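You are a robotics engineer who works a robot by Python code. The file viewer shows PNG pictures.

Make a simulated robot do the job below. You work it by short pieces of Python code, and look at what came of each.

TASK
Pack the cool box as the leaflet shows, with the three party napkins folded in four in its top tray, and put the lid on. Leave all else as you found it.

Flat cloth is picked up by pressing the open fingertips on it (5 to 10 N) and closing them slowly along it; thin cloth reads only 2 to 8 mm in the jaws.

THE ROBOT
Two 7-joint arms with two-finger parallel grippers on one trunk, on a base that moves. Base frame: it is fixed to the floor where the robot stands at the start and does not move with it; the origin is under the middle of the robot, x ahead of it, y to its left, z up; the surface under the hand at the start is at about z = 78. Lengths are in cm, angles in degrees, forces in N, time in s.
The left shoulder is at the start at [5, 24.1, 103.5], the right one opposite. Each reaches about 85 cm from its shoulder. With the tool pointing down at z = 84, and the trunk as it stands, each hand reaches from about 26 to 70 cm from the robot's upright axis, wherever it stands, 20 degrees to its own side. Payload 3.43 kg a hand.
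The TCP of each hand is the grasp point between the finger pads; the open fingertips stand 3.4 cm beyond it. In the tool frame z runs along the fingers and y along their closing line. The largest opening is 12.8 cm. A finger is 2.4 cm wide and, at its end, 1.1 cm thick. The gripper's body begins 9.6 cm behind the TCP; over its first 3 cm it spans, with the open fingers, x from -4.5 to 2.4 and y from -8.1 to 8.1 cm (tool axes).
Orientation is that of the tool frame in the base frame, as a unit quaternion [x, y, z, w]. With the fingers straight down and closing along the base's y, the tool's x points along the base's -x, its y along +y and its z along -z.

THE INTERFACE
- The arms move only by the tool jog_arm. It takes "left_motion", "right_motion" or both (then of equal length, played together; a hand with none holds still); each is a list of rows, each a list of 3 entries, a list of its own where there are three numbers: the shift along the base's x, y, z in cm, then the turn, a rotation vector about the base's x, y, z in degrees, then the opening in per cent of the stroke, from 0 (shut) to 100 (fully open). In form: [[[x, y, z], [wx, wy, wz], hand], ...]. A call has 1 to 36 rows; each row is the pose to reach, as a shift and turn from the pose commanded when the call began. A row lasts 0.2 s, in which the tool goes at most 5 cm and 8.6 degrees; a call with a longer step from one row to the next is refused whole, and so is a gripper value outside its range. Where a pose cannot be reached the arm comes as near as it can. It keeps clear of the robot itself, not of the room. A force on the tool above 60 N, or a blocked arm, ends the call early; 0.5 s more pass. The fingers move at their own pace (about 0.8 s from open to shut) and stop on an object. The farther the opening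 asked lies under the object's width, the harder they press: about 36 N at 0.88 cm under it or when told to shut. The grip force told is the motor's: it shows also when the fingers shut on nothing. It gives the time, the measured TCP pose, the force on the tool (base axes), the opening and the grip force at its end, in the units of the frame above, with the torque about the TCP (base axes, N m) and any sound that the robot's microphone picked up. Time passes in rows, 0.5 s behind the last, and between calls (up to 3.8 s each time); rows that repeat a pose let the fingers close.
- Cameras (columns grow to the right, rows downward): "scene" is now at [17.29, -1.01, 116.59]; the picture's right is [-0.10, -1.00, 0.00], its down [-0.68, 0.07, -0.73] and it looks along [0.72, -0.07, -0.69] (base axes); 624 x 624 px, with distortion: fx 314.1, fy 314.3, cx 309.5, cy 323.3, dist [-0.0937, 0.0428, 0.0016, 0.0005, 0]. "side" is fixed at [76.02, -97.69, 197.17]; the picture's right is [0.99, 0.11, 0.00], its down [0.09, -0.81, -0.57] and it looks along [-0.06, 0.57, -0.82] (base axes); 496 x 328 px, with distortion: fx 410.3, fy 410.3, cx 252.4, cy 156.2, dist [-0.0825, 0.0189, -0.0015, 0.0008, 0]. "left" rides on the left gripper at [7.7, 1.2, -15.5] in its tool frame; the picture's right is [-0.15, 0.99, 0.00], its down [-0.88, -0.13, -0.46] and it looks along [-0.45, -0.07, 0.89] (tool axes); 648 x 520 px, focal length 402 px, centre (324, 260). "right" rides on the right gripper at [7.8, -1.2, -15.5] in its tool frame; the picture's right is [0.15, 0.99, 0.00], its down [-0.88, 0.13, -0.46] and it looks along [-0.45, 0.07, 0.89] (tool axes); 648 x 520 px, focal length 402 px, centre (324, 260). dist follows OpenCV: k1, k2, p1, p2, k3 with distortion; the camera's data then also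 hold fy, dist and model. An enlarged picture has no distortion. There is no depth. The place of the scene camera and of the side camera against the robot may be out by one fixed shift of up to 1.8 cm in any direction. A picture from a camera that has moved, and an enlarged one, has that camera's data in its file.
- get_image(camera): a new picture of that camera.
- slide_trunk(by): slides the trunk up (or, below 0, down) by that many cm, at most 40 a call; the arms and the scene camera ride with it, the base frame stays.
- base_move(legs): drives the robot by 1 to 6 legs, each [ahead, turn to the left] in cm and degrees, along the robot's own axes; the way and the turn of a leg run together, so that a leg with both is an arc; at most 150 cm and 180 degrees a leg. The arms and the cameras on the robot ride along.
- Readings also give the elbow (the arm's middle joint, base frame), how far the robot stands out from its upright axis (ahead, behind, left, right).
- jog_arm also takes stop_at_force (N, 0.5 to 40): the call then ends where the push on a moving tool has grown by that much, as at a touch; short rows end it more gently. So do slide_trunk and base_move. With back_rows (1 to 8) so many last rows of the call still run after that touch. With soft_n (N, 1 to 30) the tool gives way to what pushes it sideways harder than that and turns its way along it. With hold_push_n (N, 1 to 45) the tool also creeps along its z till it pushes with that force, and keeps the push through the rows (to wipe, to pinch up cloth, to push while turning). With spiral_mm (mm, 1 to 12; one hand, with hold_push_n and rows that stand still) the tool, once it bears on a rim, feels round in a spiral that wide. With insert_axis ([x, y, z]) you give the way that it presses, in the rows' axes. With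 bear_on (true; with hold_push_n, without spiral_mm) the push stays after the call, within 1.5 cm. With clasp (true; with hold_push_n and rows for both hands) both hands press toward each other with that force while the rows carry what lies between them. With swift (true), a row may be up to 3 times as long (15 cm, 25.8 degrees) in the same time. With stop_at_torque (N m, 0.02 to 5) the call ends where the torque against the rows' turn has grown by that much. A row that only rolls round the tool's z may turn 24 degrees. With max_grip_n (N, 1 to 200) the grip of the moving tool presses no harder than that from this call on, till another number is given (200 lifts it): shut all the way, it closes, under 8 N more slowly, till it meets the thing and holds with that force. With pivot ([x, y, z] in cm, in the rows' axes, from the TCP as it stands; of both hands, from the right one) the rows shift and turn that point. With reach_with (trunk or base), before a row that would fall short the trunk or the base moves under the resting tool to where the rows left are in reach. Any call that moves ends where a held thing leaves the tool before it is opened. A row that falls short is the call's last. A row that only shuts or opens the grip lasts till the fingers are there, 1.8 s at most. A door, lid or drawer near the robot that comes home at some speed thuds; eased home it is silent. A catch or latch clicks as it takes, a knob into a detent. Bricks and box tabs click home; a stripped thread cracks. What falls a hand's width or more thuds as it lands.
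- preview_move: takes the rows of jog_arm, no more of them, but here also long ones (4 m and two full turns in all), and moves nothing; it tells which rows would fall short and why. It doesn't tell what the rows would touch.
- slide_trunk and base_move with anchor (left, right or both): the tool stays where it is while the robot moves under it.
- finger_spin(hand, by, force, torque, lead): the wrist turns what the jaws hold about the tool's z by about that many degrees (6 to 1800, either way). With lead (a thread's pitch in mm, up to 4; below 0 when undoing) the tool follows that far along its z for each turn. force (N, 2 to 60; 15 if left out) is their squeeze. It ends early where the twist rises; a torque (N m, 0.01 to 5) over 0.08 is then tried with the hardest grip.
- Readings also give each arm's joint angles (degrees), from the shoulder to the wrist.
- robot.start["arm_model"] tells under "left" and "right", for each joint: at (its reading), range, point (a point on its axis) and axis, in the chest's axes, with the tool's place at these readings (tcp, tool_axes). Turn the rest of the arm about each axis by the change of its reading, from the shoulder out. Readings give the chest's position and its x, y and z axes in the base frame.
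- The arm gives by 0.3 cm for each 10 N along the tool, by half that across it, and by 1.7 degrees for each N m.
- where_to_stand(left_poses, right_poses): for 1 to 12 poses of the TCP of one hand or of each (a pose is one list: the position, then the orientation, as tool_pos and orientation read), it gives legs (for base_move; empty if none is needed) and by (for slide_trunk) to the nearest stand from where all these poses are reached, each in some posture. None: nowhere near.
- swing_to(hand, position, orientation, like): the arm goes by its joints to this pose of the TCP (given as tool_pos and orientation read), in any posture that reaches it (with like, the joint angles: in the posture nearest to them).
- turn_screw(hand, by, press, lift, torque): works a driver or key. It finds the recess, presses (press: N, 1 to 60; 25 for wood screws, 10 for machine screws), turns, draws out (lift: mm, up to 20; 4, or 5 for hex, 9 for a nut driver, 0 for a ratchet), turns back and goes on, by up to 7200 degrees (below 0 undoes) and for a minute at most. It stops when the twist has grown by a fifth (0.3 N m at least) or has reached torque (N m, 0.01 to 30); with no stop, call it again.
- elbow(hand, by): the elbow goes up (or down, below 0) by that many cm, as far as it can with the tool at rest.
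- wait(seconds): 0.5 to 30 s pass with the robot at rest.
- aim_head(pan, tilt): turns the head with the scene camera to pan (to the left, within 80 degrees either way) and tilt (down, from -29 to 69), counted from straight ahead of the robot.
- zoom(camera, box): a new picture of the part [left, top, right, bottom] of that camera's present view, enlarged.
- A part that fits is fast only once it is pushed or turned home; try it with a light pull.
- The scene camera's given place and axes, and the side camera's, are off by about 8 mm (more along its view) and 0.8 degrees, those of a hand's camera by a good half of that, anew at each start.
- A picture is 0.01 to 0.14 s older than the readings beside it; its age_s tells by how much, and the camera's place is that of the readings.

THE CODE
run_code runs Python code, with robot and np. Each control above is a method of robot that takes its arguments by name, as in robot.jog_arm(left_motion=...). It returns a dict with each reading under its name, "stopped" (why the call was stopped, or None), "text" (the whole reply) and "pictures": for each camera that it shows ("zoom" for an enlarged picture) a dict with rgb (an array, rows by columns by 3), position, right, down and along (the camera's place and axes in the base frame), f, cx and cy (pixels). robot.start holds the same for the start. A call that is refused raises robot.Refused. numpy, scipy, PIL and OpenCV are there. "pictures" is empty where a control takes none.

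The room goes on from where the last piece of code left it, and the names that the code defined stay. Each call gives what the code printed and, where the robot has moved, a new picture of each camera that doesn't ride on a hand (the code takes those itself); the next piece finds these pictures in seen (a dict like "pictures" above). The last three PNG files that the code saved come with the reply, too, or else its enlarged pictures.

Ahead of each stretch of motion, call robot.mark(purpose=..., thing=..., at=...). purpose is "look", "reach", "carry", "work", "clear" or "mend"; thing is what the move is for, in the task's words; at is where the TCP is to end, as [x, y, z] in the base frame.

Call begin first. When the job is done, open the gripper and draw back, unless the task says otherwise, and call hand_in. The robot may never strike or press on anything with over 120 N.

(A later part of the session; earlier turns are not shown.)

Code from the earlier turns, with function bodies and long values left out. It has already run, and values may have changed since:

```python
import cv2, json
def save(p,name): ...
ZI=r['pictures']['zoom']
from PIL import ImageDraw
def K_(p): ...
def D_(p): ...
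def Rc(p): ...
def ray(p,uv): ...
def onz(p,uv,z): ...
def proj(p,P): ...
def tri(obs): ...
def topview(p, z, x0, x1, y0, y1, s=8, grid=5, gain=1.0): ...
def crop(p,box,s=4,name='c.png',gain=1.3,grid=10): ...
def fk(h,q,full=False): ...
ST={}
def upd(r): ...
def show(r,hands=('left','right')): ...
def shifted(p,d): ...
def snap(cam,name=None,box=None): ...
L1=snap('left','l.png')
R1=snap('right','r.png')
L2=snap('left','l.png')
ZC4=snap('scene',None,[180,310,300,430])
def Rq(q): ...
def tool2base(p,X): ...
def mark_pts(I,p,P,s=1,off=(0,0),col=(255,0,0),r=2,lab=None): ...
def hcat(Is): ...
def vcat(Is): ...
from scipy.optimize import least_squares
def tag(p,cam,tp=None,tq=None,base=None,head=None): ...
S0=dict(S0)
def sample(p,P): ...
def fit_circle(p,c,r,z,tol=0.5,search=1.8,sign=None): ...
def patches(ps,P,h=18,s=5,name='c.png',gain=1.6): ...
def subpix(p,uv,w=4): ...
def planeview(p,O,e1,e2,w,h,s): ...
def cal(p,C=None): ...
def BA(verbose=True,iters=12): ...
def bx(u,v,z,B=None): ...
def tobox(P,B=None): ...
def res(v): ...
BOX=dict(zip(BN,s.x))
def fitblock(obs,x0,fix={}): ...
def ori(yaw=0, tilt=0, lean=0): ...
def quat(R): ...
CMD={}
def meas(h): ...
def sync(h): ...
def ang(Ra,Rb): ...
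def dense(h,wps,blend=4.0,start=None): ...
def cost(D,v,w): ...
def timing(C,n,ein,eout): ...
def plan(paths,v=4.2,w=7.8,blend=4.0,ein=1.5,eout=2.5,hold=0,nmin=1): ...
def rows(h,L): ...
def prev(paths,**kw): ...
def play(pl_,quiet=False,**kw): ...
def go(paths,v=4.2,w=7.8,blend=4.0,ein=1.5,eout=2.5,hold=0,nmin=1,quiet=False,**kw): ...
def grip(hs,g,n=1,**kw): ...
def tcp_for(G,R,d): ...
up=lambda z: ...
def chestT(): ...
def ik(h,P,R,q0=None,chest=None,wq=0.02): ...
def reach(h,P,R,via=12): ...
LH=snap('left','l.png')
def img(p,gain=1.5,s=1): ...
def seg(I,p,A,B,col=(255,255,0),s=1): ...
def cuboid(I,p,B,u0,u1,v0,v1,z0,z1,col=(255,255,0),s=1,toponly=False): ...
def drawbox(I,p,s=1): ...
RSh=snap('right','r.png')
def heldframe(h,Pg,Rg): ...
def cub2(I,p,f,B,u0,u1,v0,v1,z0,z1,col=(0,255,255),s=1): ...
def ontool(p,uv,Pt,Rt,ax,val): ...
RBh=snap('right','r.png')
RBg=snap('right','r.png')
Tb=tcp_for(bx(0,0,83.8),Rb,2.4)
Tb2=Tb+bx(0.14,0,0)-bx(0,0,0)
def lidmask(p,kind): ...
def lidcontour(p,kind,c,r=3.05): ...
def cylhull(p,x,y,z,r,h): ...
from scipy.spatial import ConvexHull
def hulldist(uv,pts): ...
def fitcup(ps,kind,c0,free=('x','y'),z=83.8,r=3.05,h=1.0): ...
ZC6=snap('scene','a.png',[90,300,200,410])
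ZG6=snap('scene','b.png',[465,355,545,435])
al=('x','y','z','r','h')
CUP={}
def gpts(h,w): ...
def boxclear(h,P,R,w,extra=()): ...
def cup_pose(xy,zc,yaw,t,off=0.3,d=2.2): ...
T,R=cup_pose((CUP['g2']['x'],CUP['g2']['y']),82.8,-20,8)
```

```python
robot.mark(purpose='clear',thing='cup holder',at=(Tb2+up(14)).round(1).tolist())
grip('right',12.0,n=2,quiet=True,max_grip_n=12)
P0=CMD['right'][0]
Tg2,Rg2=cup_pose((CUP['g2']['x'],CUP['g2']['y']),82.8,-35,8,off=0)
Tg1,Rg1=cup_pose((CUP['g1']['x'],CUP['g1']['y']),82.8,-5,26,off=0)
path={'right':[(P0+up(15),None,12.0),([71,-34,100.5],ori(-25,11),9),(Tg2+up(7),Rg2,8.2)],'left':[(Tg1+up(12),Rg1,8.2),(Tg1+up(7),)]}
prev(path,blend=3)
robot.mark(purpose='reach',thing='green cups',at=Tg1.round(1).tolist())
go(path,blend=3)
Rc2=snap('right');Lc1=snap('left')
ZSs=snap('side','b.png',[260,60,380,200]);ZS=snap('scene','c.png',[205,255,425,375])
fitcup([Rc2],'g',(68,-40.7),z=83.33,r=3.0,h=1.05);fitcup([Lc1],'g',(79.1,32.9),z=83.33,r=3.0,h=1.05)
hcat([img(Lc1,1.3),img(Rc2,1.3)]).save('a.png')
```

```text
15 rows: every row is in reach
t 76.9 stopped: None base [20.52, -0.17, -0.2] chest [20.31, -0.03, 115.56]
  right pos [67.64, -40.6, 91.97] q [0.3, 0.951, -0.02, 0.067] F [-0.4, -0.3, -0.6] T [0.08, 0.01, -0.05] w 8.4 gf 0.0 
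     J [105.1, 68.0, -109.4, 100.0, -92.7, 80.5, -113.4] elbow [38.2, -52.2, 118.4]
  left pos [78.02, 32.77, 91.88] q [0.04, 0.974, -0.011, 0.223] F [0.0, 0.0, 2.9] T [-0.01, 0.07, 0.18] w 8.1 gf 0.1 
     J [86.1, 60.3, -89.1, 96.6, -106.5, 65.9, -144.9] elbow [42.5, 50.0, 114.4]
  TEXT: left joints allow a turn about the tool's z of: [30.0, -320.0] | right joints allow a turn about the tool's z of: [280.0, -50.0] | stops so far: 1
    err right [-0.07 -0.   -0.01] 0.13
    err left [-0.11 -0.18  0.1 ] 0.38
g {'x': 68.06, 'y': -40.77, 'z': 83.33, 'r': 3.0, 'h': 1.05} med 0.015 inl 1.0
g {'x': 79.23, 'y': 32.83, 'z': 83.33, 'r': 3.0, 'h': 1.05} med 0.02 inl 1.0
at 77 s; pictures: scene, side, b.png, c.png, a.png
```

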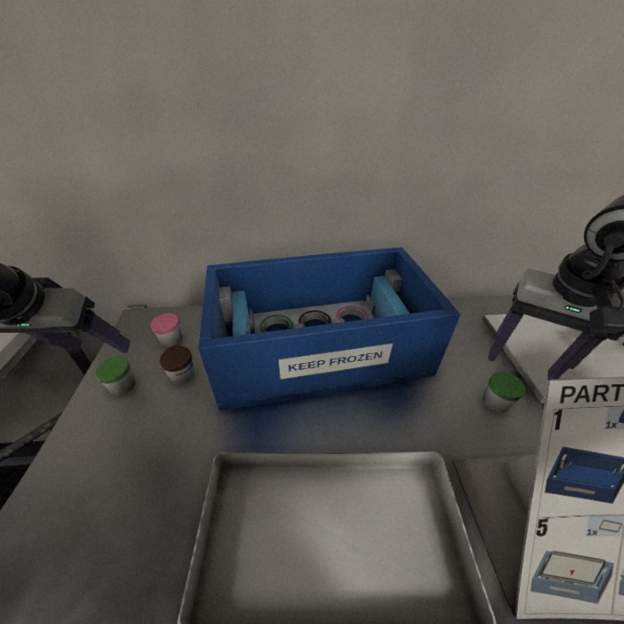

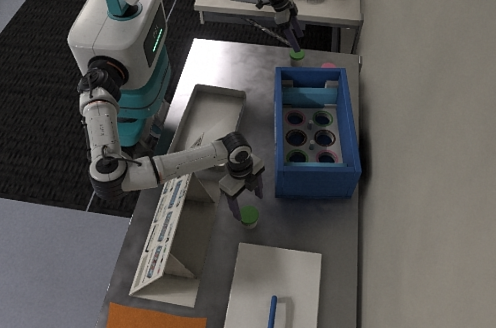

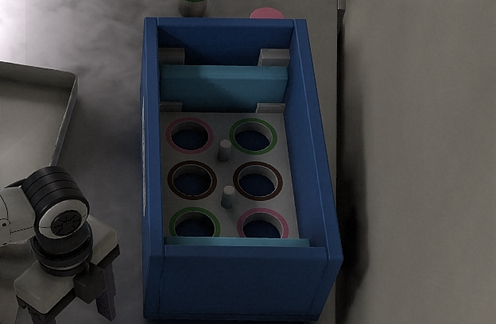

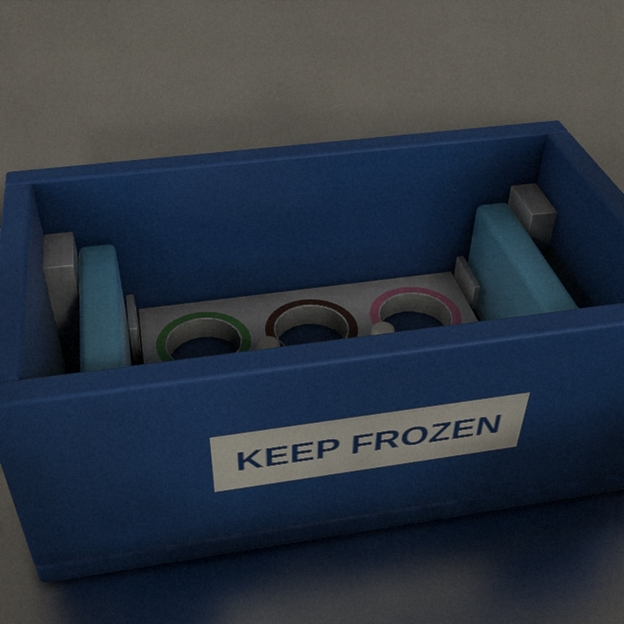

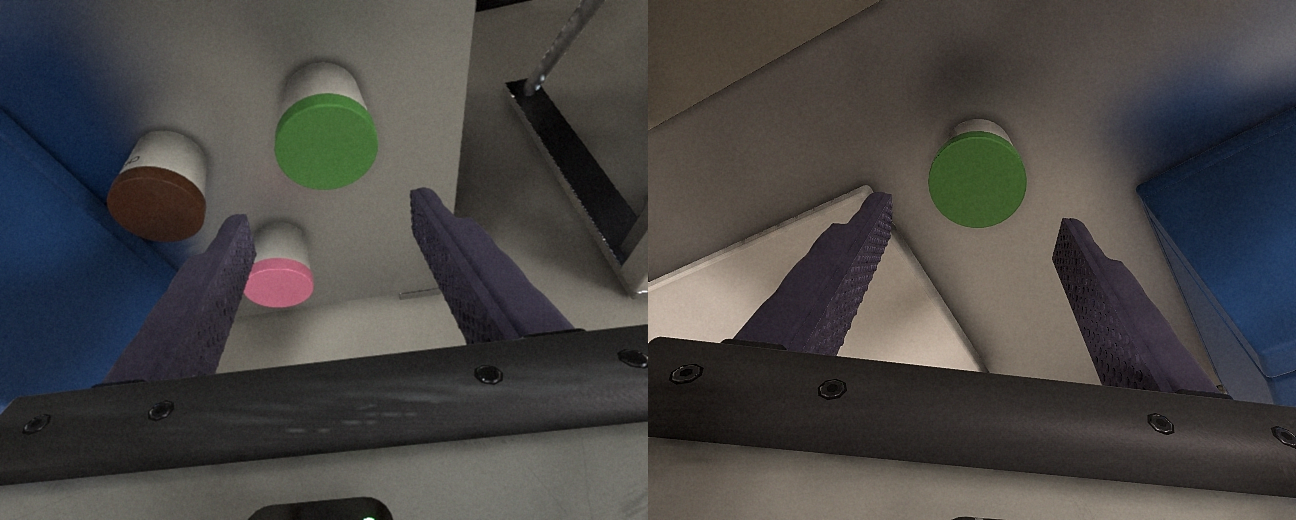

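```python
sync('left')
def circ(I,p,c,r,col=(255,255,0),s=1):
    th=np.linspace(0,2*np.pi,60);uv=proj(p,np.array(c)+np.c_[r*np.cos(th),r*np.sin(th),0*th])
    ImageDraw.Draw(I).line([tuple((x+.5)*s-.5) for x in uv],fill=col,width=1)
ZSs=snap('side',None,[275,100,350,170])
for u in(5,-5):
    for v in(8.8,0,-8.8):
        c,rr,q=fit_circle(cal(ZSs),bx(u,v,0),3.74,81.85,search=0.6,tol=0.35);print(u,v,tobox(c),round(rr,2),round(q,2))
for v in(8.8,0,-8.8):
    c,rr,q=fit_circle(cal(ZS),bx(5,v,0),3.74,81.85,search=0.6,tol=0.35);print(v,tobox(c),round(rr,2),round(q,2))
for p,n in((ZSs,'a'),(ZS,'b')):
    p=cal(p);I=img(p,2.2,2)
    for u in(5,-5):
        for v in(8.8,0,-8.8):circ(I,p,bx(u,v,81.85),3.74,s=2)
    I.save(n+'.png')
for nm,u,v,c in (('back-left',5,8.8,[(5,26),(0,26),(-5,26),(-40,26)]),('front-left',-5,8.8,[(5,18),(10,18)]),('front-mid',-5,0,[(5,20),(0,18)])):
  for yw,t in c:
    T,R=cup_pose(bx(u,v,0),84.8,yw,t,off=0);k=ik('left',T,R);print(nm,yw,t,k[0][1].round(1),k[4],boxclear('left',T,R,6.9),reach('left',T,R,16)[:120])
```

```text
5 8.8 [ 5.04  8.84 81.85] 3.78 0.99
5 0 [ 5.06  0.08 81.85] 3.77 1.0
5 -8.8 [ 5.08 -8.7  81.85] 3.78 0.66
-5 8.8 [-4.94  8.83 81.85] 3.77 1.0
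-5 0 [-4.93  0.06 81.85] 3.77 1.0
-5 -8.8 [-4.91 -8.71 81.85] 3.78 0.66
8.8 [ 4.88  8.83 81.85] 3.78 0.64
0 [ 4.92  0.05 81.85] 3.77 0.58
-8.8 [ 4.9  -8.72 81.85] 3.79 0.62
back-left 5 26 -5.4 59.0 {'front': 0.9, 'packL': 0.53} ok
back-left 0 26 -3.1 58.6 {'front': 0.9, 'packL': 0.26} ok
back-left -5 26 -1.1 58.3 {'front': 0.9, 'packL': 0.04, 'peg1': 1.49} ok
back-left -40 26 7.9 56.8 {'back': 0.98, 'left': 0.92, 'packL': -0.23, 'peg1': 0.68} left hand would fall short: row 5, 6, 7 (row 5: joint 7 at its end (1 is at the shoulder); short by 4.4 cm and 4.0 degre
front-left 5 18 5.1 53.2 {'front': 0.83, 'packL': 0.53} ok
front-left 10 18 3.7 53.6 {'front': 0.52, 'packL': 0.53} ok
front-mid 5 20 -13.2 57.9 {'front': 0.5} ok
front-mid 0 18 -12.6 58.1 {'front': 0.46} ok
at 77 s; pictures: scene, side, a.png, b.png
```

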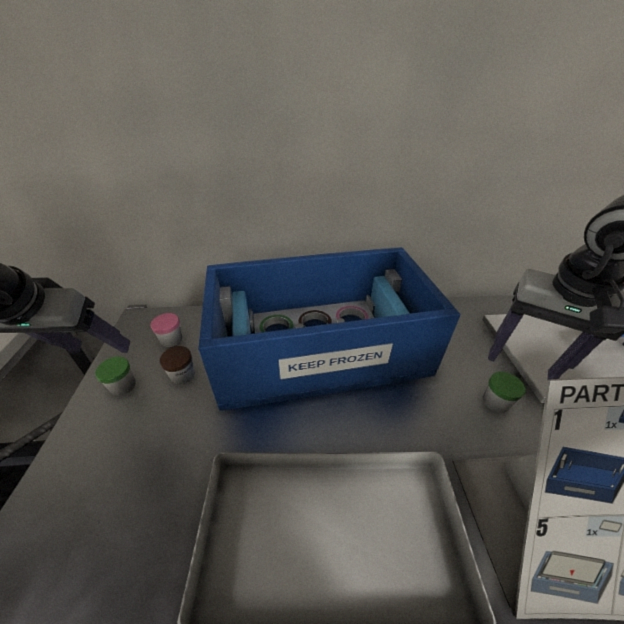

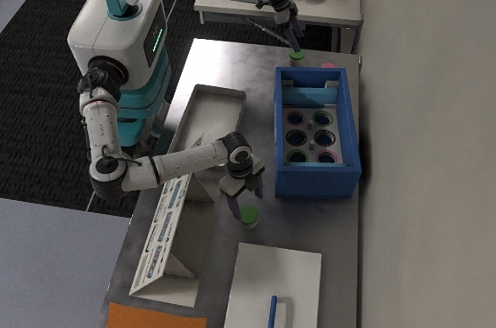

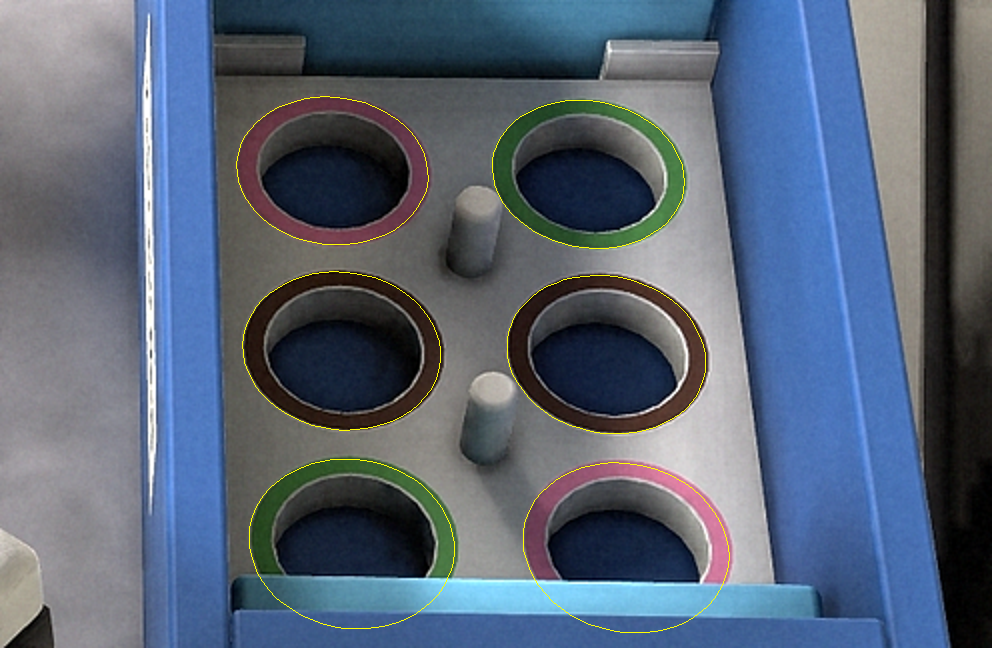

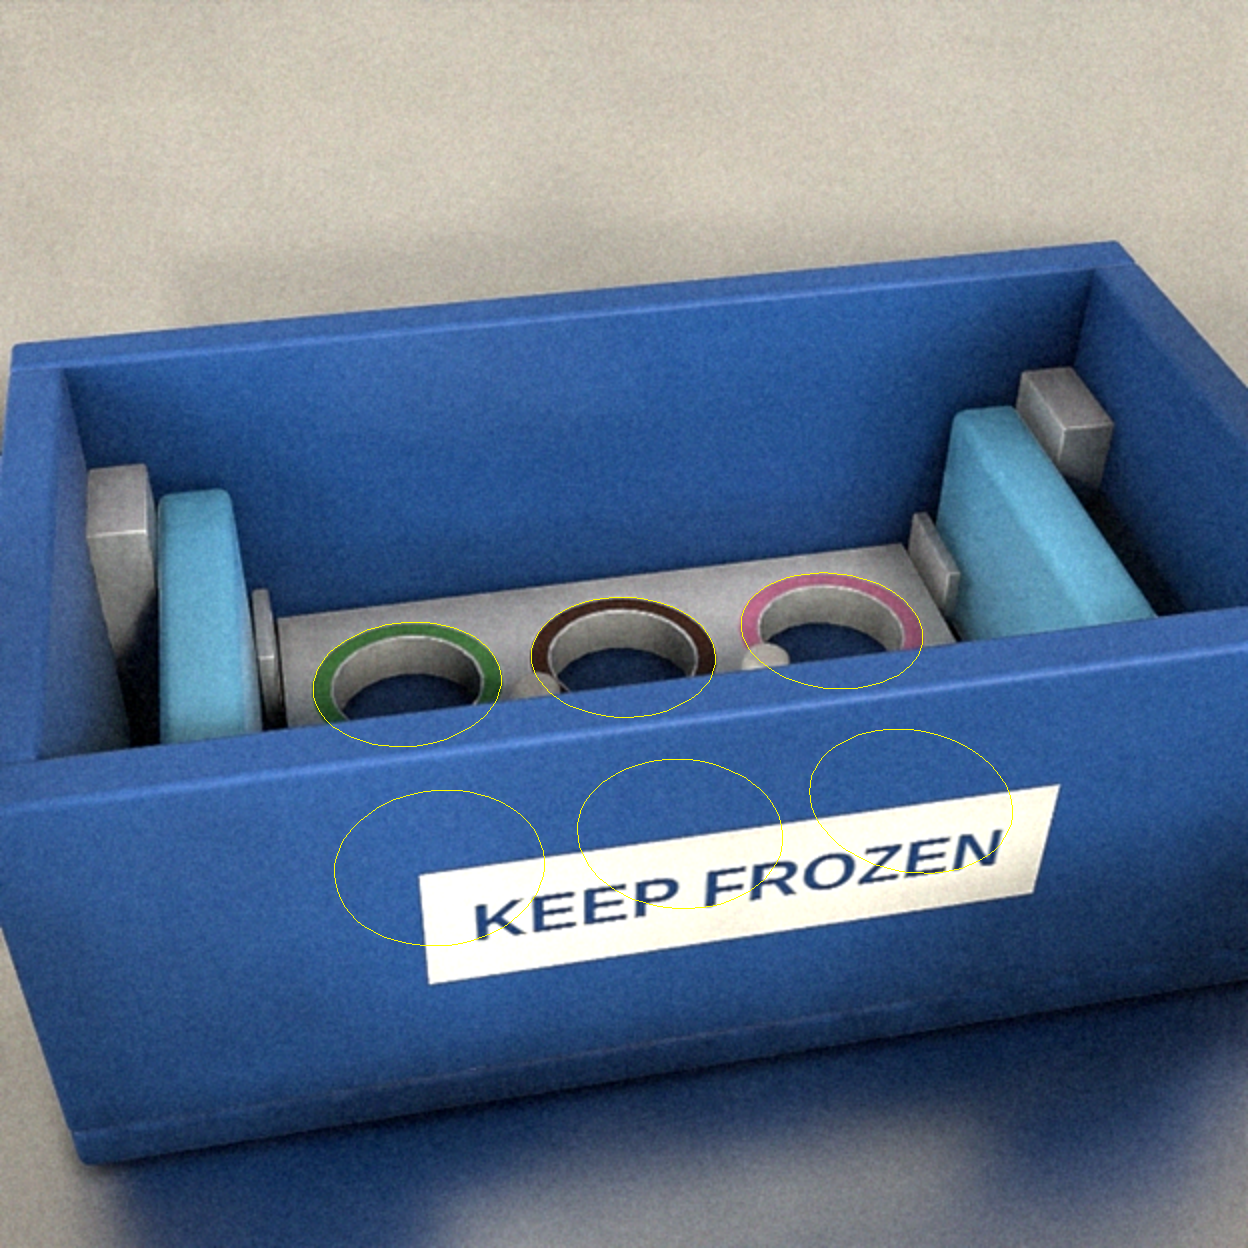

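```python
Tg2,Rg2=cup_pose((68.04,-40.77),82.8,-35,8,off=0)
Tg1,Rg1=cup_pose((79.18,32.84),82.8,-5,25.5,off=0)
go({'right':[(Tg2,Rg2,7.6)],'left':[(Tg1,Rg1,7.6)]},v=2.6,quiet=True)
grip(['left','right'],0,max_grip_n=10)
Rc2g=snap('right');Lc1g=snap('left')
hcat([img(Lc1g,1.3),img(Rc2g,1.3)]).save('a.png')
```

```text
t 80.2 stopped: None base [20.52, -0.17, -0.2] chest [20.31, -0.03, 115.47]
  left pos [78.27, 32.89, 84.81] q [0.042, 0.975, -0.008, 0.22] F [-0.1, -0.3, 1.3] T [-0.01, -0.02, 0.14] w 5.94 gf 8.3 
     J [80.7, 58.1, -94.1, 93.2, -111.1, 57.2, -143.0] elbow [43.3, 49.3, 112.4]
  right pos [67.75, -40.62, 84.94] q [0.299, 0.952, -0.02, 0.067] F [-0.6, -2.2, 0.0] T [0.32, -0.17, 0.16] w 5.94 gf 8.6 
     J [97.1, 66.4, -112.1, 98.1, -97.0, 71.0, -111.9] elbow [39.2, -51.9, 116.5]
  TEXT: left joints allow a turn about the tool's z of: [30.0, -320.0] | right joints allow a turn about the tool's z of: [280.0, -60.0] | stops so far: 1
    err left [ 0.03 -0.03  0.02] 0.21
    err right [-0.04 -0.03 -0.04] 0.18
at 80 s; pictures: scene, side, a.png
```

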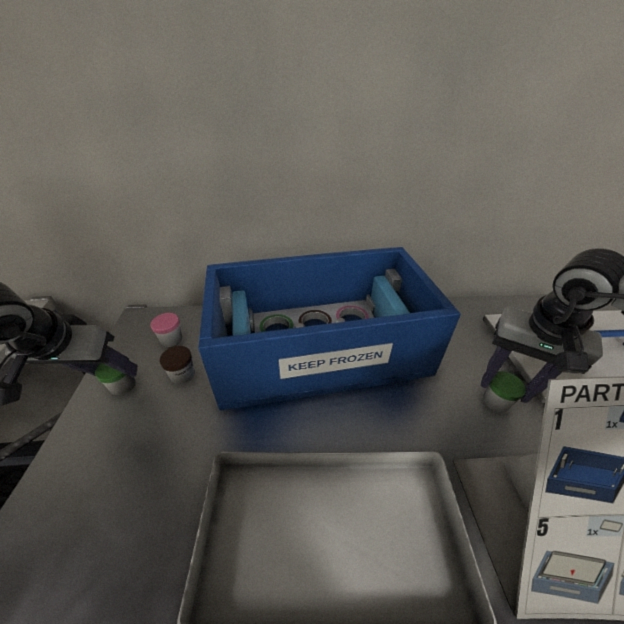

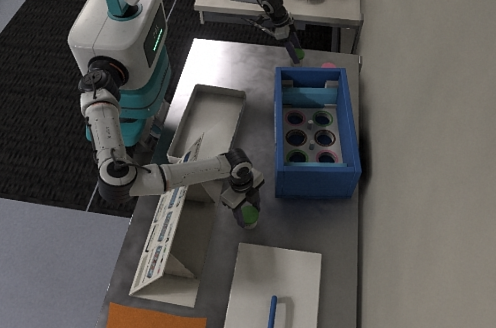

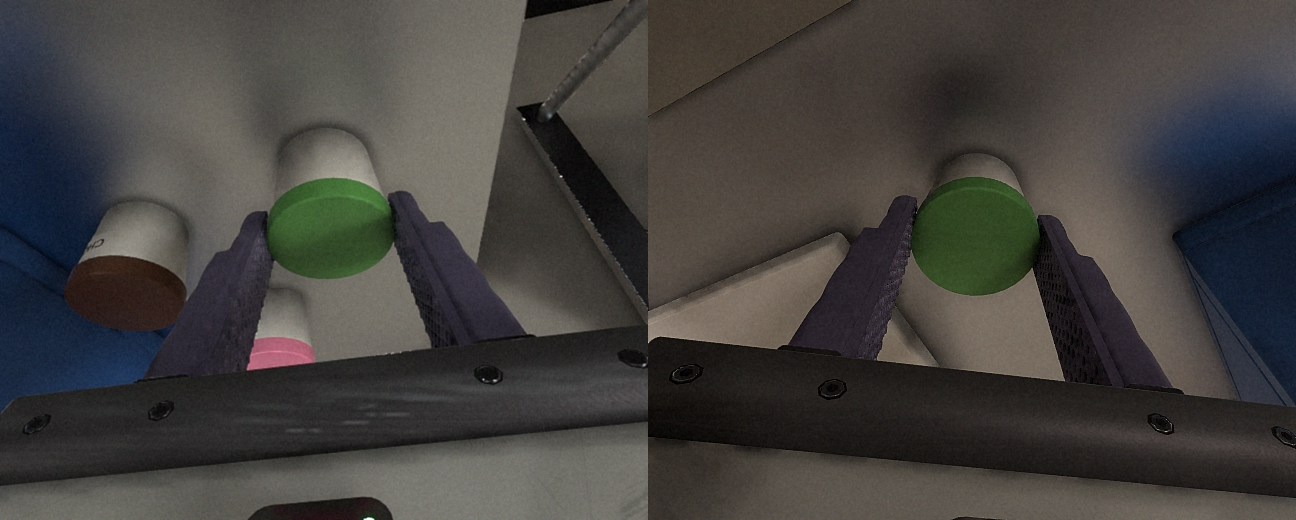

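```python
TL,RLp=cup_pose(bx(5,8.85,0),84.8,5,25.5,off=0)
TR,RRp=cup_pose(bx(-5,-8.72,0),84.8,5,8,off=0)
path={'left':[(Tg1+[1,-2,19],),(TL+up(17),RLp),(TL+up(3.2),)],'right':[(Tg2+[1.5,1,18.5],),([75,-32,103.7],ori(-15,8))]}
prev(path,blend=3)
robot.mark(purpose='carry',thing='green cup',at=TL.round(1).tolist())
go(path,blend=3,v=3.8,eout=3)
Lc=snap('left','a.png');ZSs=snap('side','b.png',[275,70,365,160])
zc=83.33+ST['left_tool_pos'][2]-Lc1g['tp'][2]
V=fitcup([Lc],'g',bx(5,8.8,0),z=zc,r=3.0,h=1.05);print(tobox([V['x'],V['y'],zc]))
```

```text
17 rows: every row is in reach
t 84.4 stopped: None base [20.52, -0.17, -0.2] chest [20.33, -0.03, 115.62]
  left pos [89.11, 0.92, 89.99] q [-0.044, 0.975, 0.009, 0.219] F [0.8, -1.6, 0.3] T [0.18, 0.12, 0.17] w 5.94 gf 8.1 
     J [86.9, -5.2, -94.2, 38.1, -108.8, 69.1, -126.7] elbow [56.0, 19.2, 113.8]
  right pos [74.99, -32.02, 103.67] q [0.132, 0.989, -0.01, 0.072] F [1.4, -0.8, -2.4] T [0.13, 0.12, -0.02] w 5.94 gf 8.2 
     J [111.0, 48.4, -101.0, 83.0, -83.1, 91.0, -131.4] elbow [45.9, -46.1, 123.2]
  TEXT: left joints allow a turn about the tool's z of: [40.0, -310.0] | right joints allow a turn about the tool's z of: [300.0, -40.0] | stops so far: 1
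    err left [ 0.04 -0.02  0.  ] 0.26
    err right [-0.01 -0.02 -0.03] 0.4
g {'x': 90.09, 'y': 0.98, 'z': 88.51, 'r': 3.0, 'h': 1.05} med 0.023 inl 0.96
[ 5.07  8.8  88.51]
at 84 s; pictures: scene, side, a.png, b.png
```

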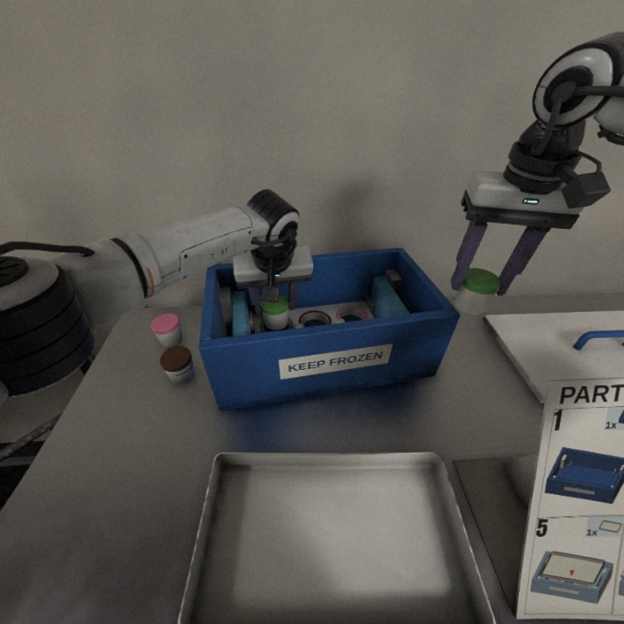

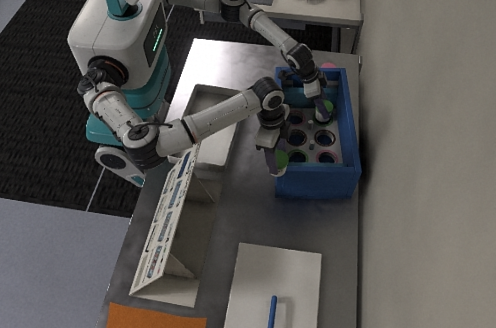

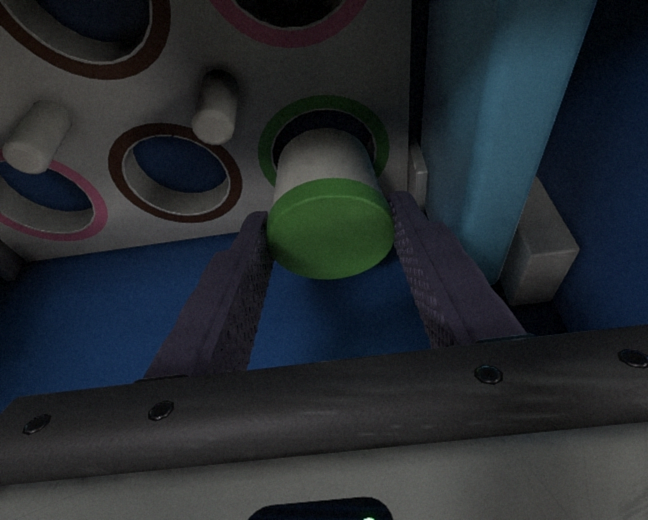

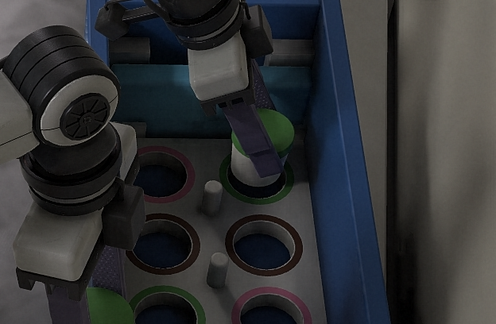

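```python
r=go({'left':[(TL+up(-0.12),)]},v=0.6,ein=0,eout=1.5,stop_at_force=7)
if not r['stopped']:
    robot.mark(purpose='clear',thing='green cup',at=(TL+up(14)).round(1).tolist())
    grip('left',6.9,quiet=True)
    Tb1,Rb1=cup_pose((81.05,21.08),82.8,-8,18,off=0.3)
    print([boxclear('left',Tb1+up(z),Rb1,7.8) for z in(0,4,8)])
    path={'left':[(TL+up(14),None,6.9),(Tb1+[0,0.5,16],Rb1,7.8),(Tb1+up(6),)],'right':[(TR+up(17),RRp),(TR+up(3.2),)]}
    prev(path,blend=3)
    robot.mark(purpose='carry',thing='second green cup',at=TR.round(1).tolist())
    go(path,blend=3,v=3.8,eout=3)
    Rc=snap('right');Lc=snap('left');hcat([img(Lc,1.3),img(Rc,1.6)]).save('a.png');snap('side','b.png',[275,70,365,180])
    zc=83.33+ST['right_tool_pos'][2]-Rc2g['tp'][2]
    V=fitcup([Rc],'g',bx(-5,-8.8,0),z=zc,r=3.0,h=1.05);print(tobox([V['x'],V['y'],zc]))
    V=fitcup([Lc],'b',(81,21.1),z=83.33,r=3.0,h=1.05)
```

```text
t 86.1 stopped: None base [20.52, -0.17, -0.2] chest [20.29, -0.03, 115.63]
  left pos [89.14, 0.9, 86.87] q [-0.044, 0.975, 0.009, 0.219] F [-0.2, -0.4, 4.0] T [0.22, 0.13, 0.18] w 5.94 gf 8.2 
     J [83.9, -6.4, -95.4, 35.4, -109.8, 65.9, -127.0] elbow [55.79, 18.5, 112.2]
  TEXT: left joints allow a turn about the tool's z of: [40.0, -310.0] | stops so far: 1
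    err left [ 0.07 -0.04  0.2 ] 0.26
[{}, {}, {}]
13 rows: every row is in reach
t 90.1 stopped: None base [20.52, -0.17, -0.2] chest [20.33, -0.03, 115.58]
  left pos [80.71, 21.16, 90.93] q [0.07, 0.985, -0.011, 0.156] F [-0.5, -2.7, 1.6] T [0.44, -0.22, 0.28] w 7.65 gf 0.2 
     J [88.0, 38.9, -90.9, 83.5, -102.4, 73.4, -141.4] elbow [50.8, 41.9, 114.69]
  right pos [81.38, -17.41, 90.13] q [-0.041, 0.997, 0.004, 0.07] F [1.1, -1.6, -0.1] T [0.24, 0.11, 0.13] w 5.94 gf 7.8 
     J [95.2, 24.6, -103.7, 66.2, -85.7, 74.8, -143.6] elbow [54.1, -35.4, 117.7]
  TEXT: left joints allow a turn about the tool's z of: [30.0, -320.0] | right joints allow a turn about the tool's z of: [320.0, -20.0] | stops so far: 1
    err left [ 0.05  0.03 -0.06] 0.13
    err right [-0.01  0.02 -0.05] 0.31
Traceback (most recent call last):
  File "code51", line 14, in <module>
    V=fitcup([Rc],'g',bx(-5,-8.8,0),z=zc,r=3.0,h=1.05);print(tobox([V['x'],V['y'],zc]))
  File "code45", line 25, in fitcup
    ps=[cal(p) for p in ps];V=dict(x=c0[0],y=c0[1],z=z,r=r,h=h)
        ~~~^^^
  File "code19", line 44, in cal
    v=C[p['cam']];R=Rc(p);q=dict(p);q['raw']=p;q['iscal']=True
                    ~~^^^
TypeError: 'dict' object is not callable
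at 90 s; pictures: scene, side, a.png, b.png
```

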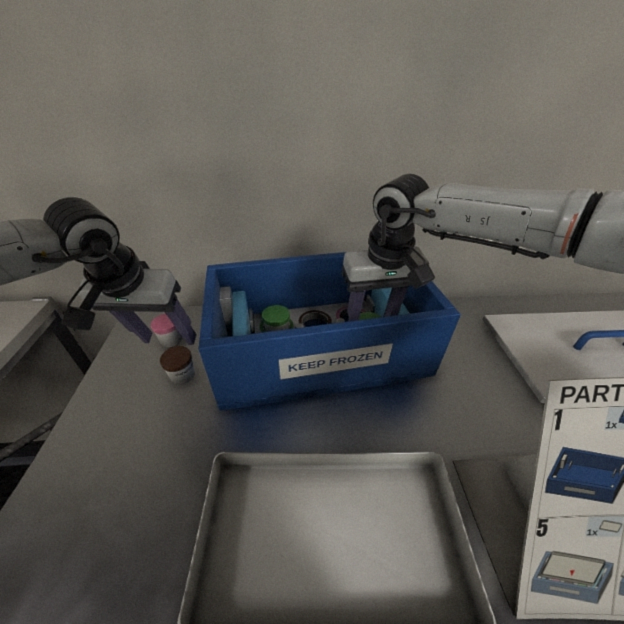

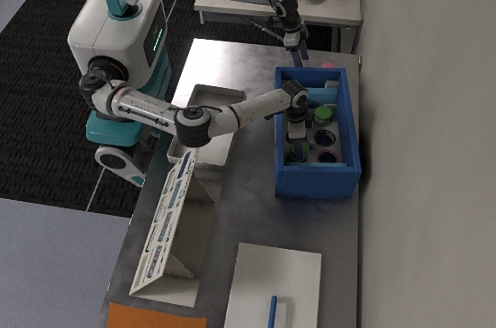

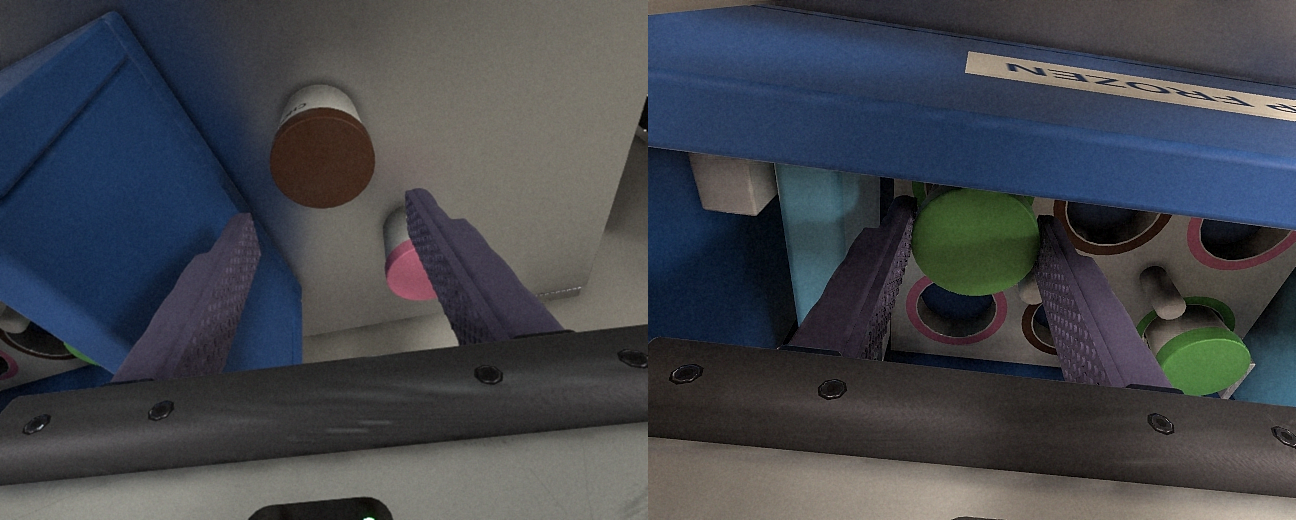

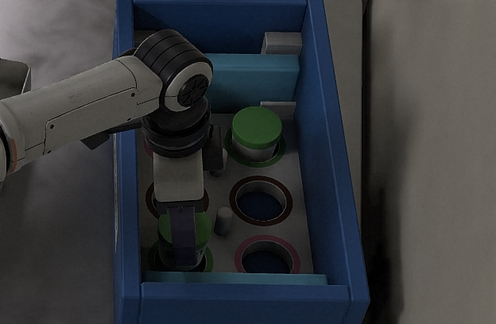

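```python
Rcp=Rc
def Rc(p):
    M=np.array([p['right'],p['down'],p['along']],float)
    U,_,V=np.linalg.svd(M); return U@V
V=fitcup([Rcp],'g',bx(-5,-8.8,0),z=zc,r=3.0,h=1.05);print(tobox([V['x'],V['y'],zc]))
V=fitcup([Lc],'b',(81,21.1),z=83.33,r=3.0,h=1.05)
topview(cal(L1),81.3,35,66,-30,16,s=24,grid=1,gain=1.3).save('a.png')
topview(cal(R1),81.3,35,66,-30,16,s=24,grid=1,gain=1.5).save('b.png')
topview(cal(S0),81.3,35,66,-30,16,s=24,grid=1,gain=1.3).save('c.png')
```

```text
g {'x': 81.87, 'y': -17.34, 'z': 88.52, 'r': 3.0, 'h': 1.05} med 0.043 inl 0.71
[-4.82 -8.67 88.52]
b {'x': 81.1, 'y': 20.98, 'z': 83.33, 'r': 3.0, 'h': 1.05} med 0.058 inl 0.92
at 90 s; pictures: a.png, b.png, c.png
```

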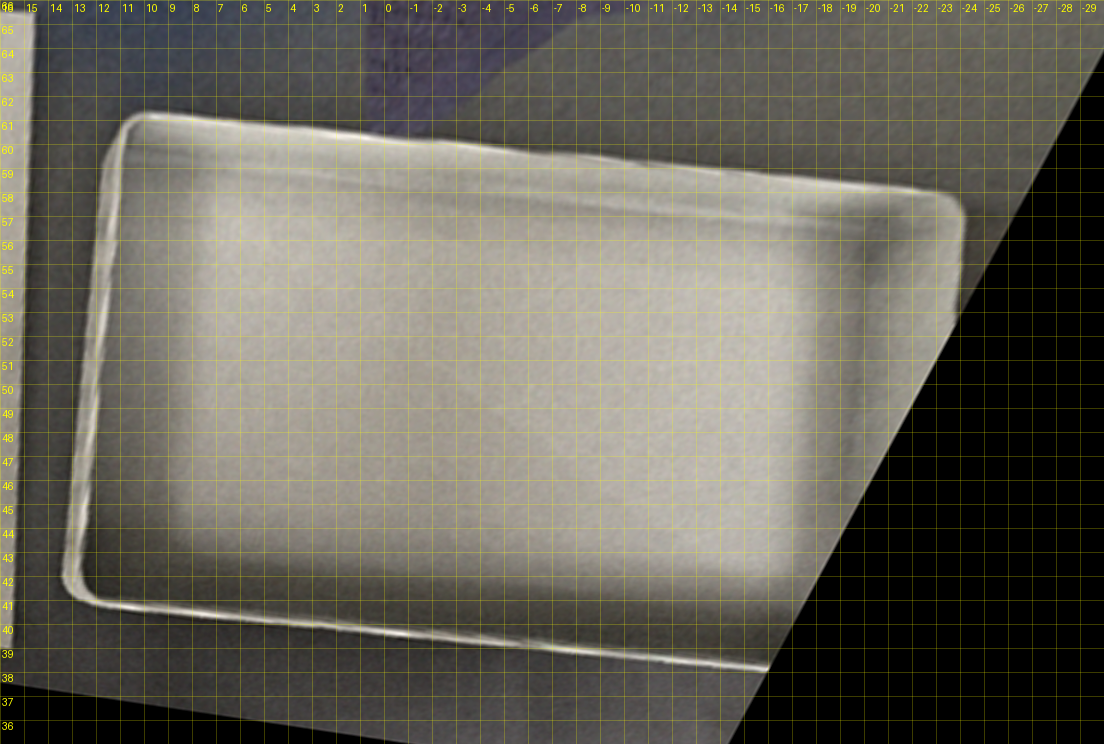

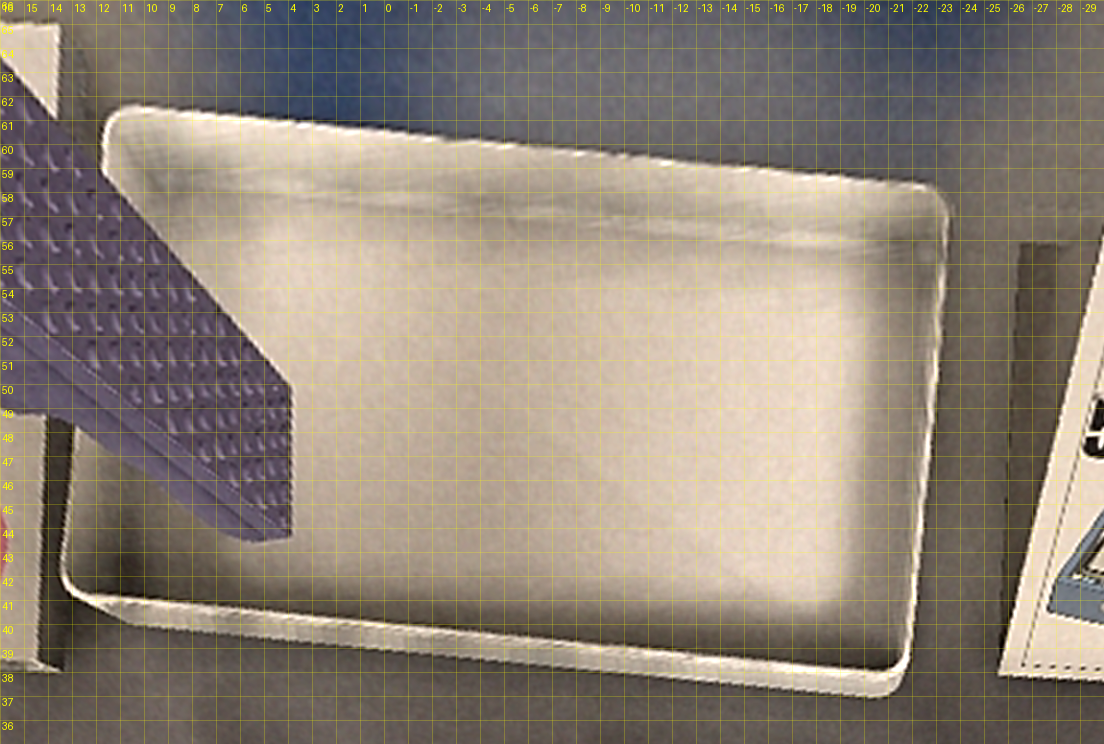

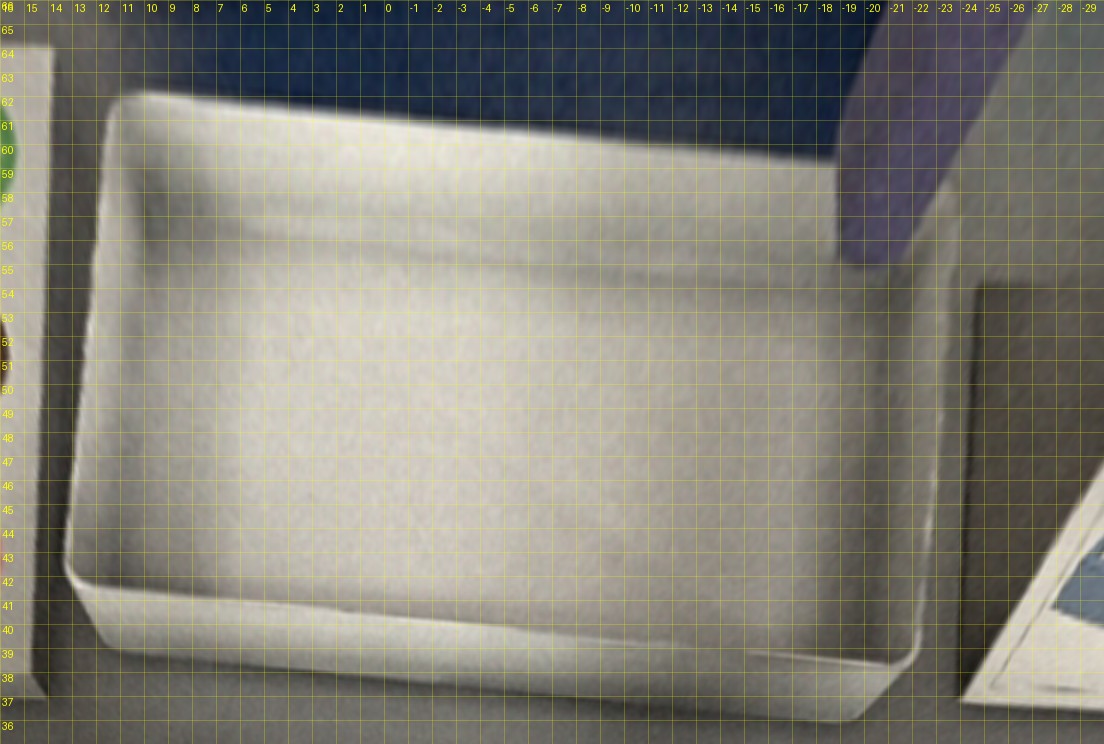

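```python
TR=TR+bx(-0.08,0,0)-bx(0,0,0)
Tb1,Rb1=cup_pose((81.07,21.02),82.8,-8,18,off=0.3)
robot.mark(purpose='reach',thing='brown cup',at=Tb1.round(1).tolist())
go({'left':[(Tb1,Rb1,7.5)],'right':[(TR+up(1.0),)]},v=2.2,quiet=True)
r=go({'right':[(TR+up(-0.1),)]},v=0.5,ein=0,eout=1,stop_at_force=7)
if not r['stopped']:
    play({'left':[[CMD['left'][0],CMD['left'][1],0]],'right':[[CMD['right'][0],CMD['right'][1],6.9]]},max_grip_n=10)
    Lb1g=snap('left')
    TL,RLp=cup_pose(bx(-4.97,0.05,0),84.8,2,18,off=0.3)
    print(boxclear('left',TL,RLp,6.9))
    path={'left':[(Tb1+[0,0,19],),(TL+up(17),RLp),(TL+up(3.2),)],'right':[(TR+up(14),None,6.9),([68,-33,102],ori(-50,4),5)]}
    prev(path,blend=3)
```

```text
t 92.3 stopped: None base [20.52, -0.17, -0.2] chest [20.31, -0.04, 115.58]
  right pos [81.3, -17.43, 86.94] q [-0.041, 0.997, 0.005, 0.071] F [0.9, 1.3, -1.1] T [-0.26, 0.14, 0.03] w 5.94 gf 8.4 
     J [92.1, 24.3, -104.6, 65.7, -87.3, 71.7, -143.2] elbow [54.2, -35.3, 116.1]
  TEXT: right joints allow a turn about the tool's z of: [320.0, -20.0] | stops so far: 1
    err right [-0.01  0.01  0.06] 0.39
t 94.0 stopped: None base [20.52, -0.17, -0.2] chest [20.31, -0.03, 115.58]
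  left pos [80.71, 21.05, 85.02] q [0.07, 0.985, -0.011, 0.156] F [-0.1, -0.7, 1.9] T [0.1, -0.07, 0.27] w 5.91 gf 9.8 
     J [82.3, 37.8, -92.9, 81.5, -106.4, 67.3, -140.6] elbow [50.9, 41.4, 112.0]
  right pos [81.3, -17.42, 86.84] q [-0.041, 0.997, 0.005, 0.071] F [1.7, 0.5, -0.5] T [-0.09, 0.34, -0.01] w 6.93 gf 0.0 
     J [92.0, 24.3, -104.6, 65.7, -87.4, 71.6, -143.2] elbow [54.3, -35.3, 116.1]
  TEXT: left joints allow a turn about the tool's z of: [30.0, -340.0] | right joints allow a turn about the tool's z of: [320.0, -20.0] | stops so far: 1
    err left [ 0.03 -0.02  0.03] 0.13
    err right [-0.01  0.02 -0.04] 0.39
{'front': 0.92}
16 rows: every row is in reach
at 94 s; pictures: scene, side
```

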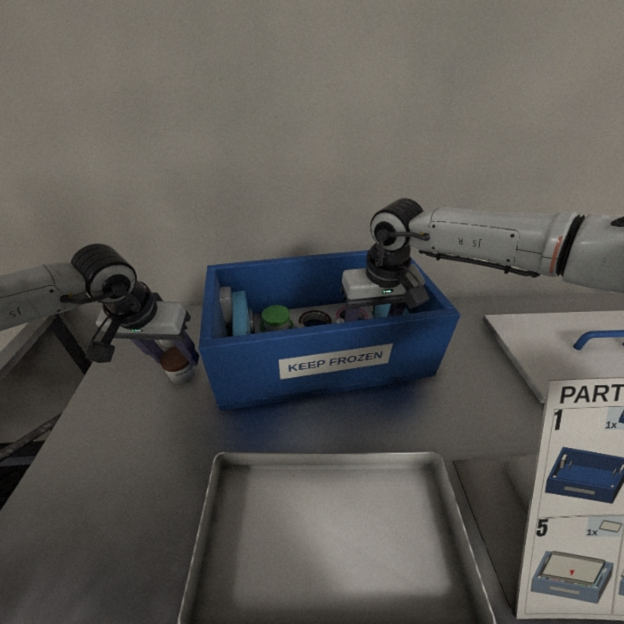

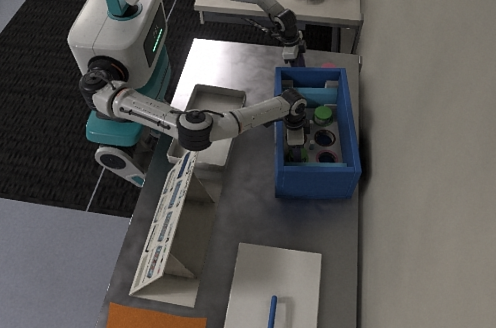

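```python
robot.mark(purpose='carry',thing='brown cup',at=TL.round(1).tolist())
path['right']=[(TR+up(14),None,6.9),([68,-36,102],ori(-55,4),5)]
go(path,blend=3,v=3.8,eout=3)
Lc=snap('left','a.png');snap('side','b.png',[275,70,365,180])
zc=83.33+ST['left_tool_pos'][2]-Lb1g['tp'][2]
print(np.abs(Lc['rgb'][200:280,280:380].astype(float).mean((0,1))))
```

```text
t 97.9 stopped: None base [20.52, -0.17, -0.2] chest [20.31, -0.05, 115.59]
  left pos [80.56, -8.69, 90.15] q [-0.017, 0.988, 0.003, 0.156] F [1.3, -2.6, 0.0] T [0.38, 0.15, 0.25] w 5.91 gf 8.6 
     J [88.4, -13.4, -94.5, 42.8, -103.7, 76.9, -119.3] elbow [55.0, 14.9, 114.6]
  right pos [67.92, -36.0, 101.92] q [0.463, 0.886, -0.016, 0.033] F [-0.8, -0.2, -0.3] T [0.09, -0.12, 0.03] w 5.13 gf 0.0 
     J [113.8, 59.5, -104.1, 95.3, -81.7, 95.3, -90.5] elbow [41.3, -50.0, 122.2]
  TEXT: left joints allow a turn about the tool's z of: [50.0, -300.0] | right joints allow a turn about the tool's z of: [260.0, -80.0] | stops so far: 1
    err left [ 0.05 -0.   -0.04] 0.07
    err right [-0.08  0.   -0.08] 0.3
[31.8  32.96 40.76]
at 98 s; pictures: scene, side, a.png, b.png
```

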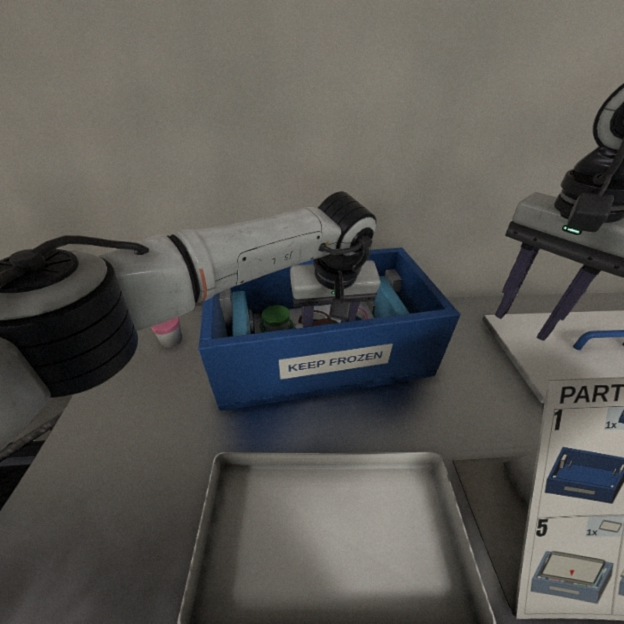

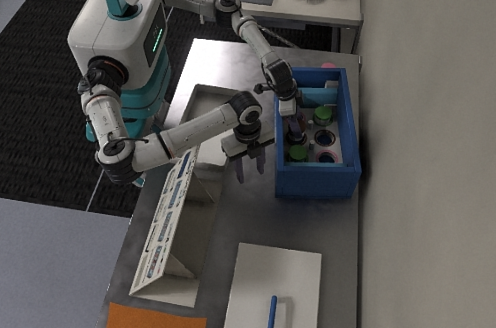

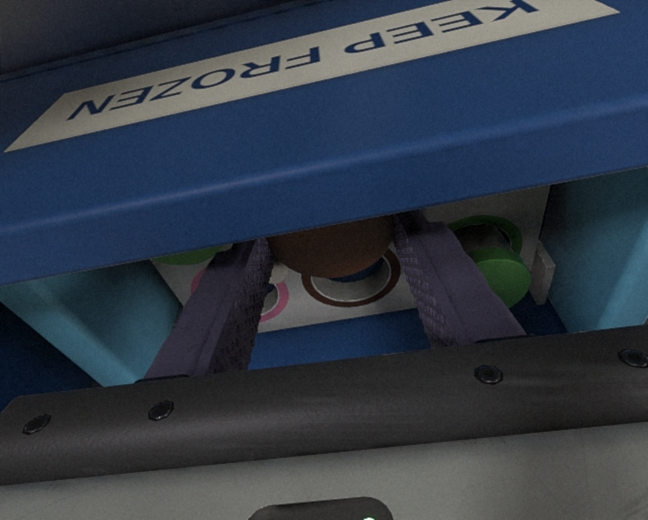

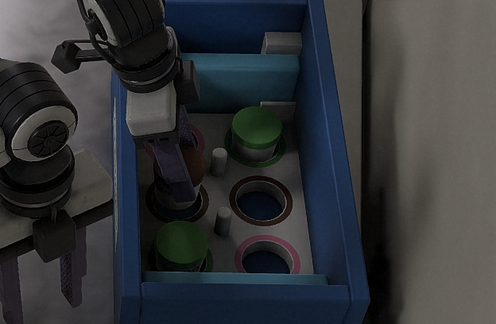

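```python
r=go({'left':[(TL+up(-0.1),)]},v=0.6,ein=0,eout=1.5,stop_at_force=7)
if not r['stopped']:
    robot.mark(purpose='clear',thing='brown cup',at=(TL+up(14)).round(1).tolist())
    grip('left',6.9,quiet=True)
    Tp1,Rp1=cup_pose((92.12,25.8),82.8,2,18.5,off=0.3)
    path={'left':[(TL+up(14),None,6.9),([86,23,101],Rp1,7.8),(Tp1+up(9),),(Tp1+up(4.5),)]}
    prev(path,blend=3)
    robot.mark(purpose='reach',thing='pink cup',at=Tp1.round(1).tolist())
    go(path,blend=3)
    Lc=snap('left','a.png');snap('side','b.png',[275,70,365,180])
    V=fitcup([Lc],'p',(92.1,25.8),z=83.33,r=3.0,h=1.05)
```

```text
t 99.7 stopped: None base [20.52, -0.17, -0.2] chest [20.29, -0.03, 115.6]
  left pos [80.55, -8.7, 87.04] q [-0.017, 0.988, 0.003, 0.156] F [1.3, 0.3, 1.2] T [-0.14, 0.01, 0.19] w 5.91 gf 9.4 
     J [85.3, -14.1, -96.2, 41.3, -105.0, 74.0, -119.2] elbow [54.8, 14.5, 113.0]
  TEXT: left joints allow a turn about the tool's z of: [50.0, -290.0] | stops so far: 1
    err left [ 0.04 -0.01  0.15] 0.07
16 rows: every row is in reach
t 104.1 stopped: None base [20.52, -0.17, -0.2] chest [20.32, -0.03, 115.6]
  left pos [91.74, 25.85, 89.45] q [-0.018, 0.987, 0.003, 0.159] F [-1.2, 0.4, -0.9] T [-0.11, -0.43, 0.1] w 7.8 gf 0.0 
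     J [86.3, 20.0, -89.7, 37.3, -97.8, 69.4, -159.0] elbow [55.2, 32.7, 113.7]
  TEXT: left joints allow a turn about the tool's z of: [10.0, -330.0] | stops so far: 1
    err left [ 0.03  0.06 -0.03] 0.22
p {'x': 92.12, 'y': 25.79, 'z': 83.33, 'r': 3.0, 'h': 1.05} med 0.021 inl 1.0
at 104 s; pictures: scene, side, a.png, b.png
```

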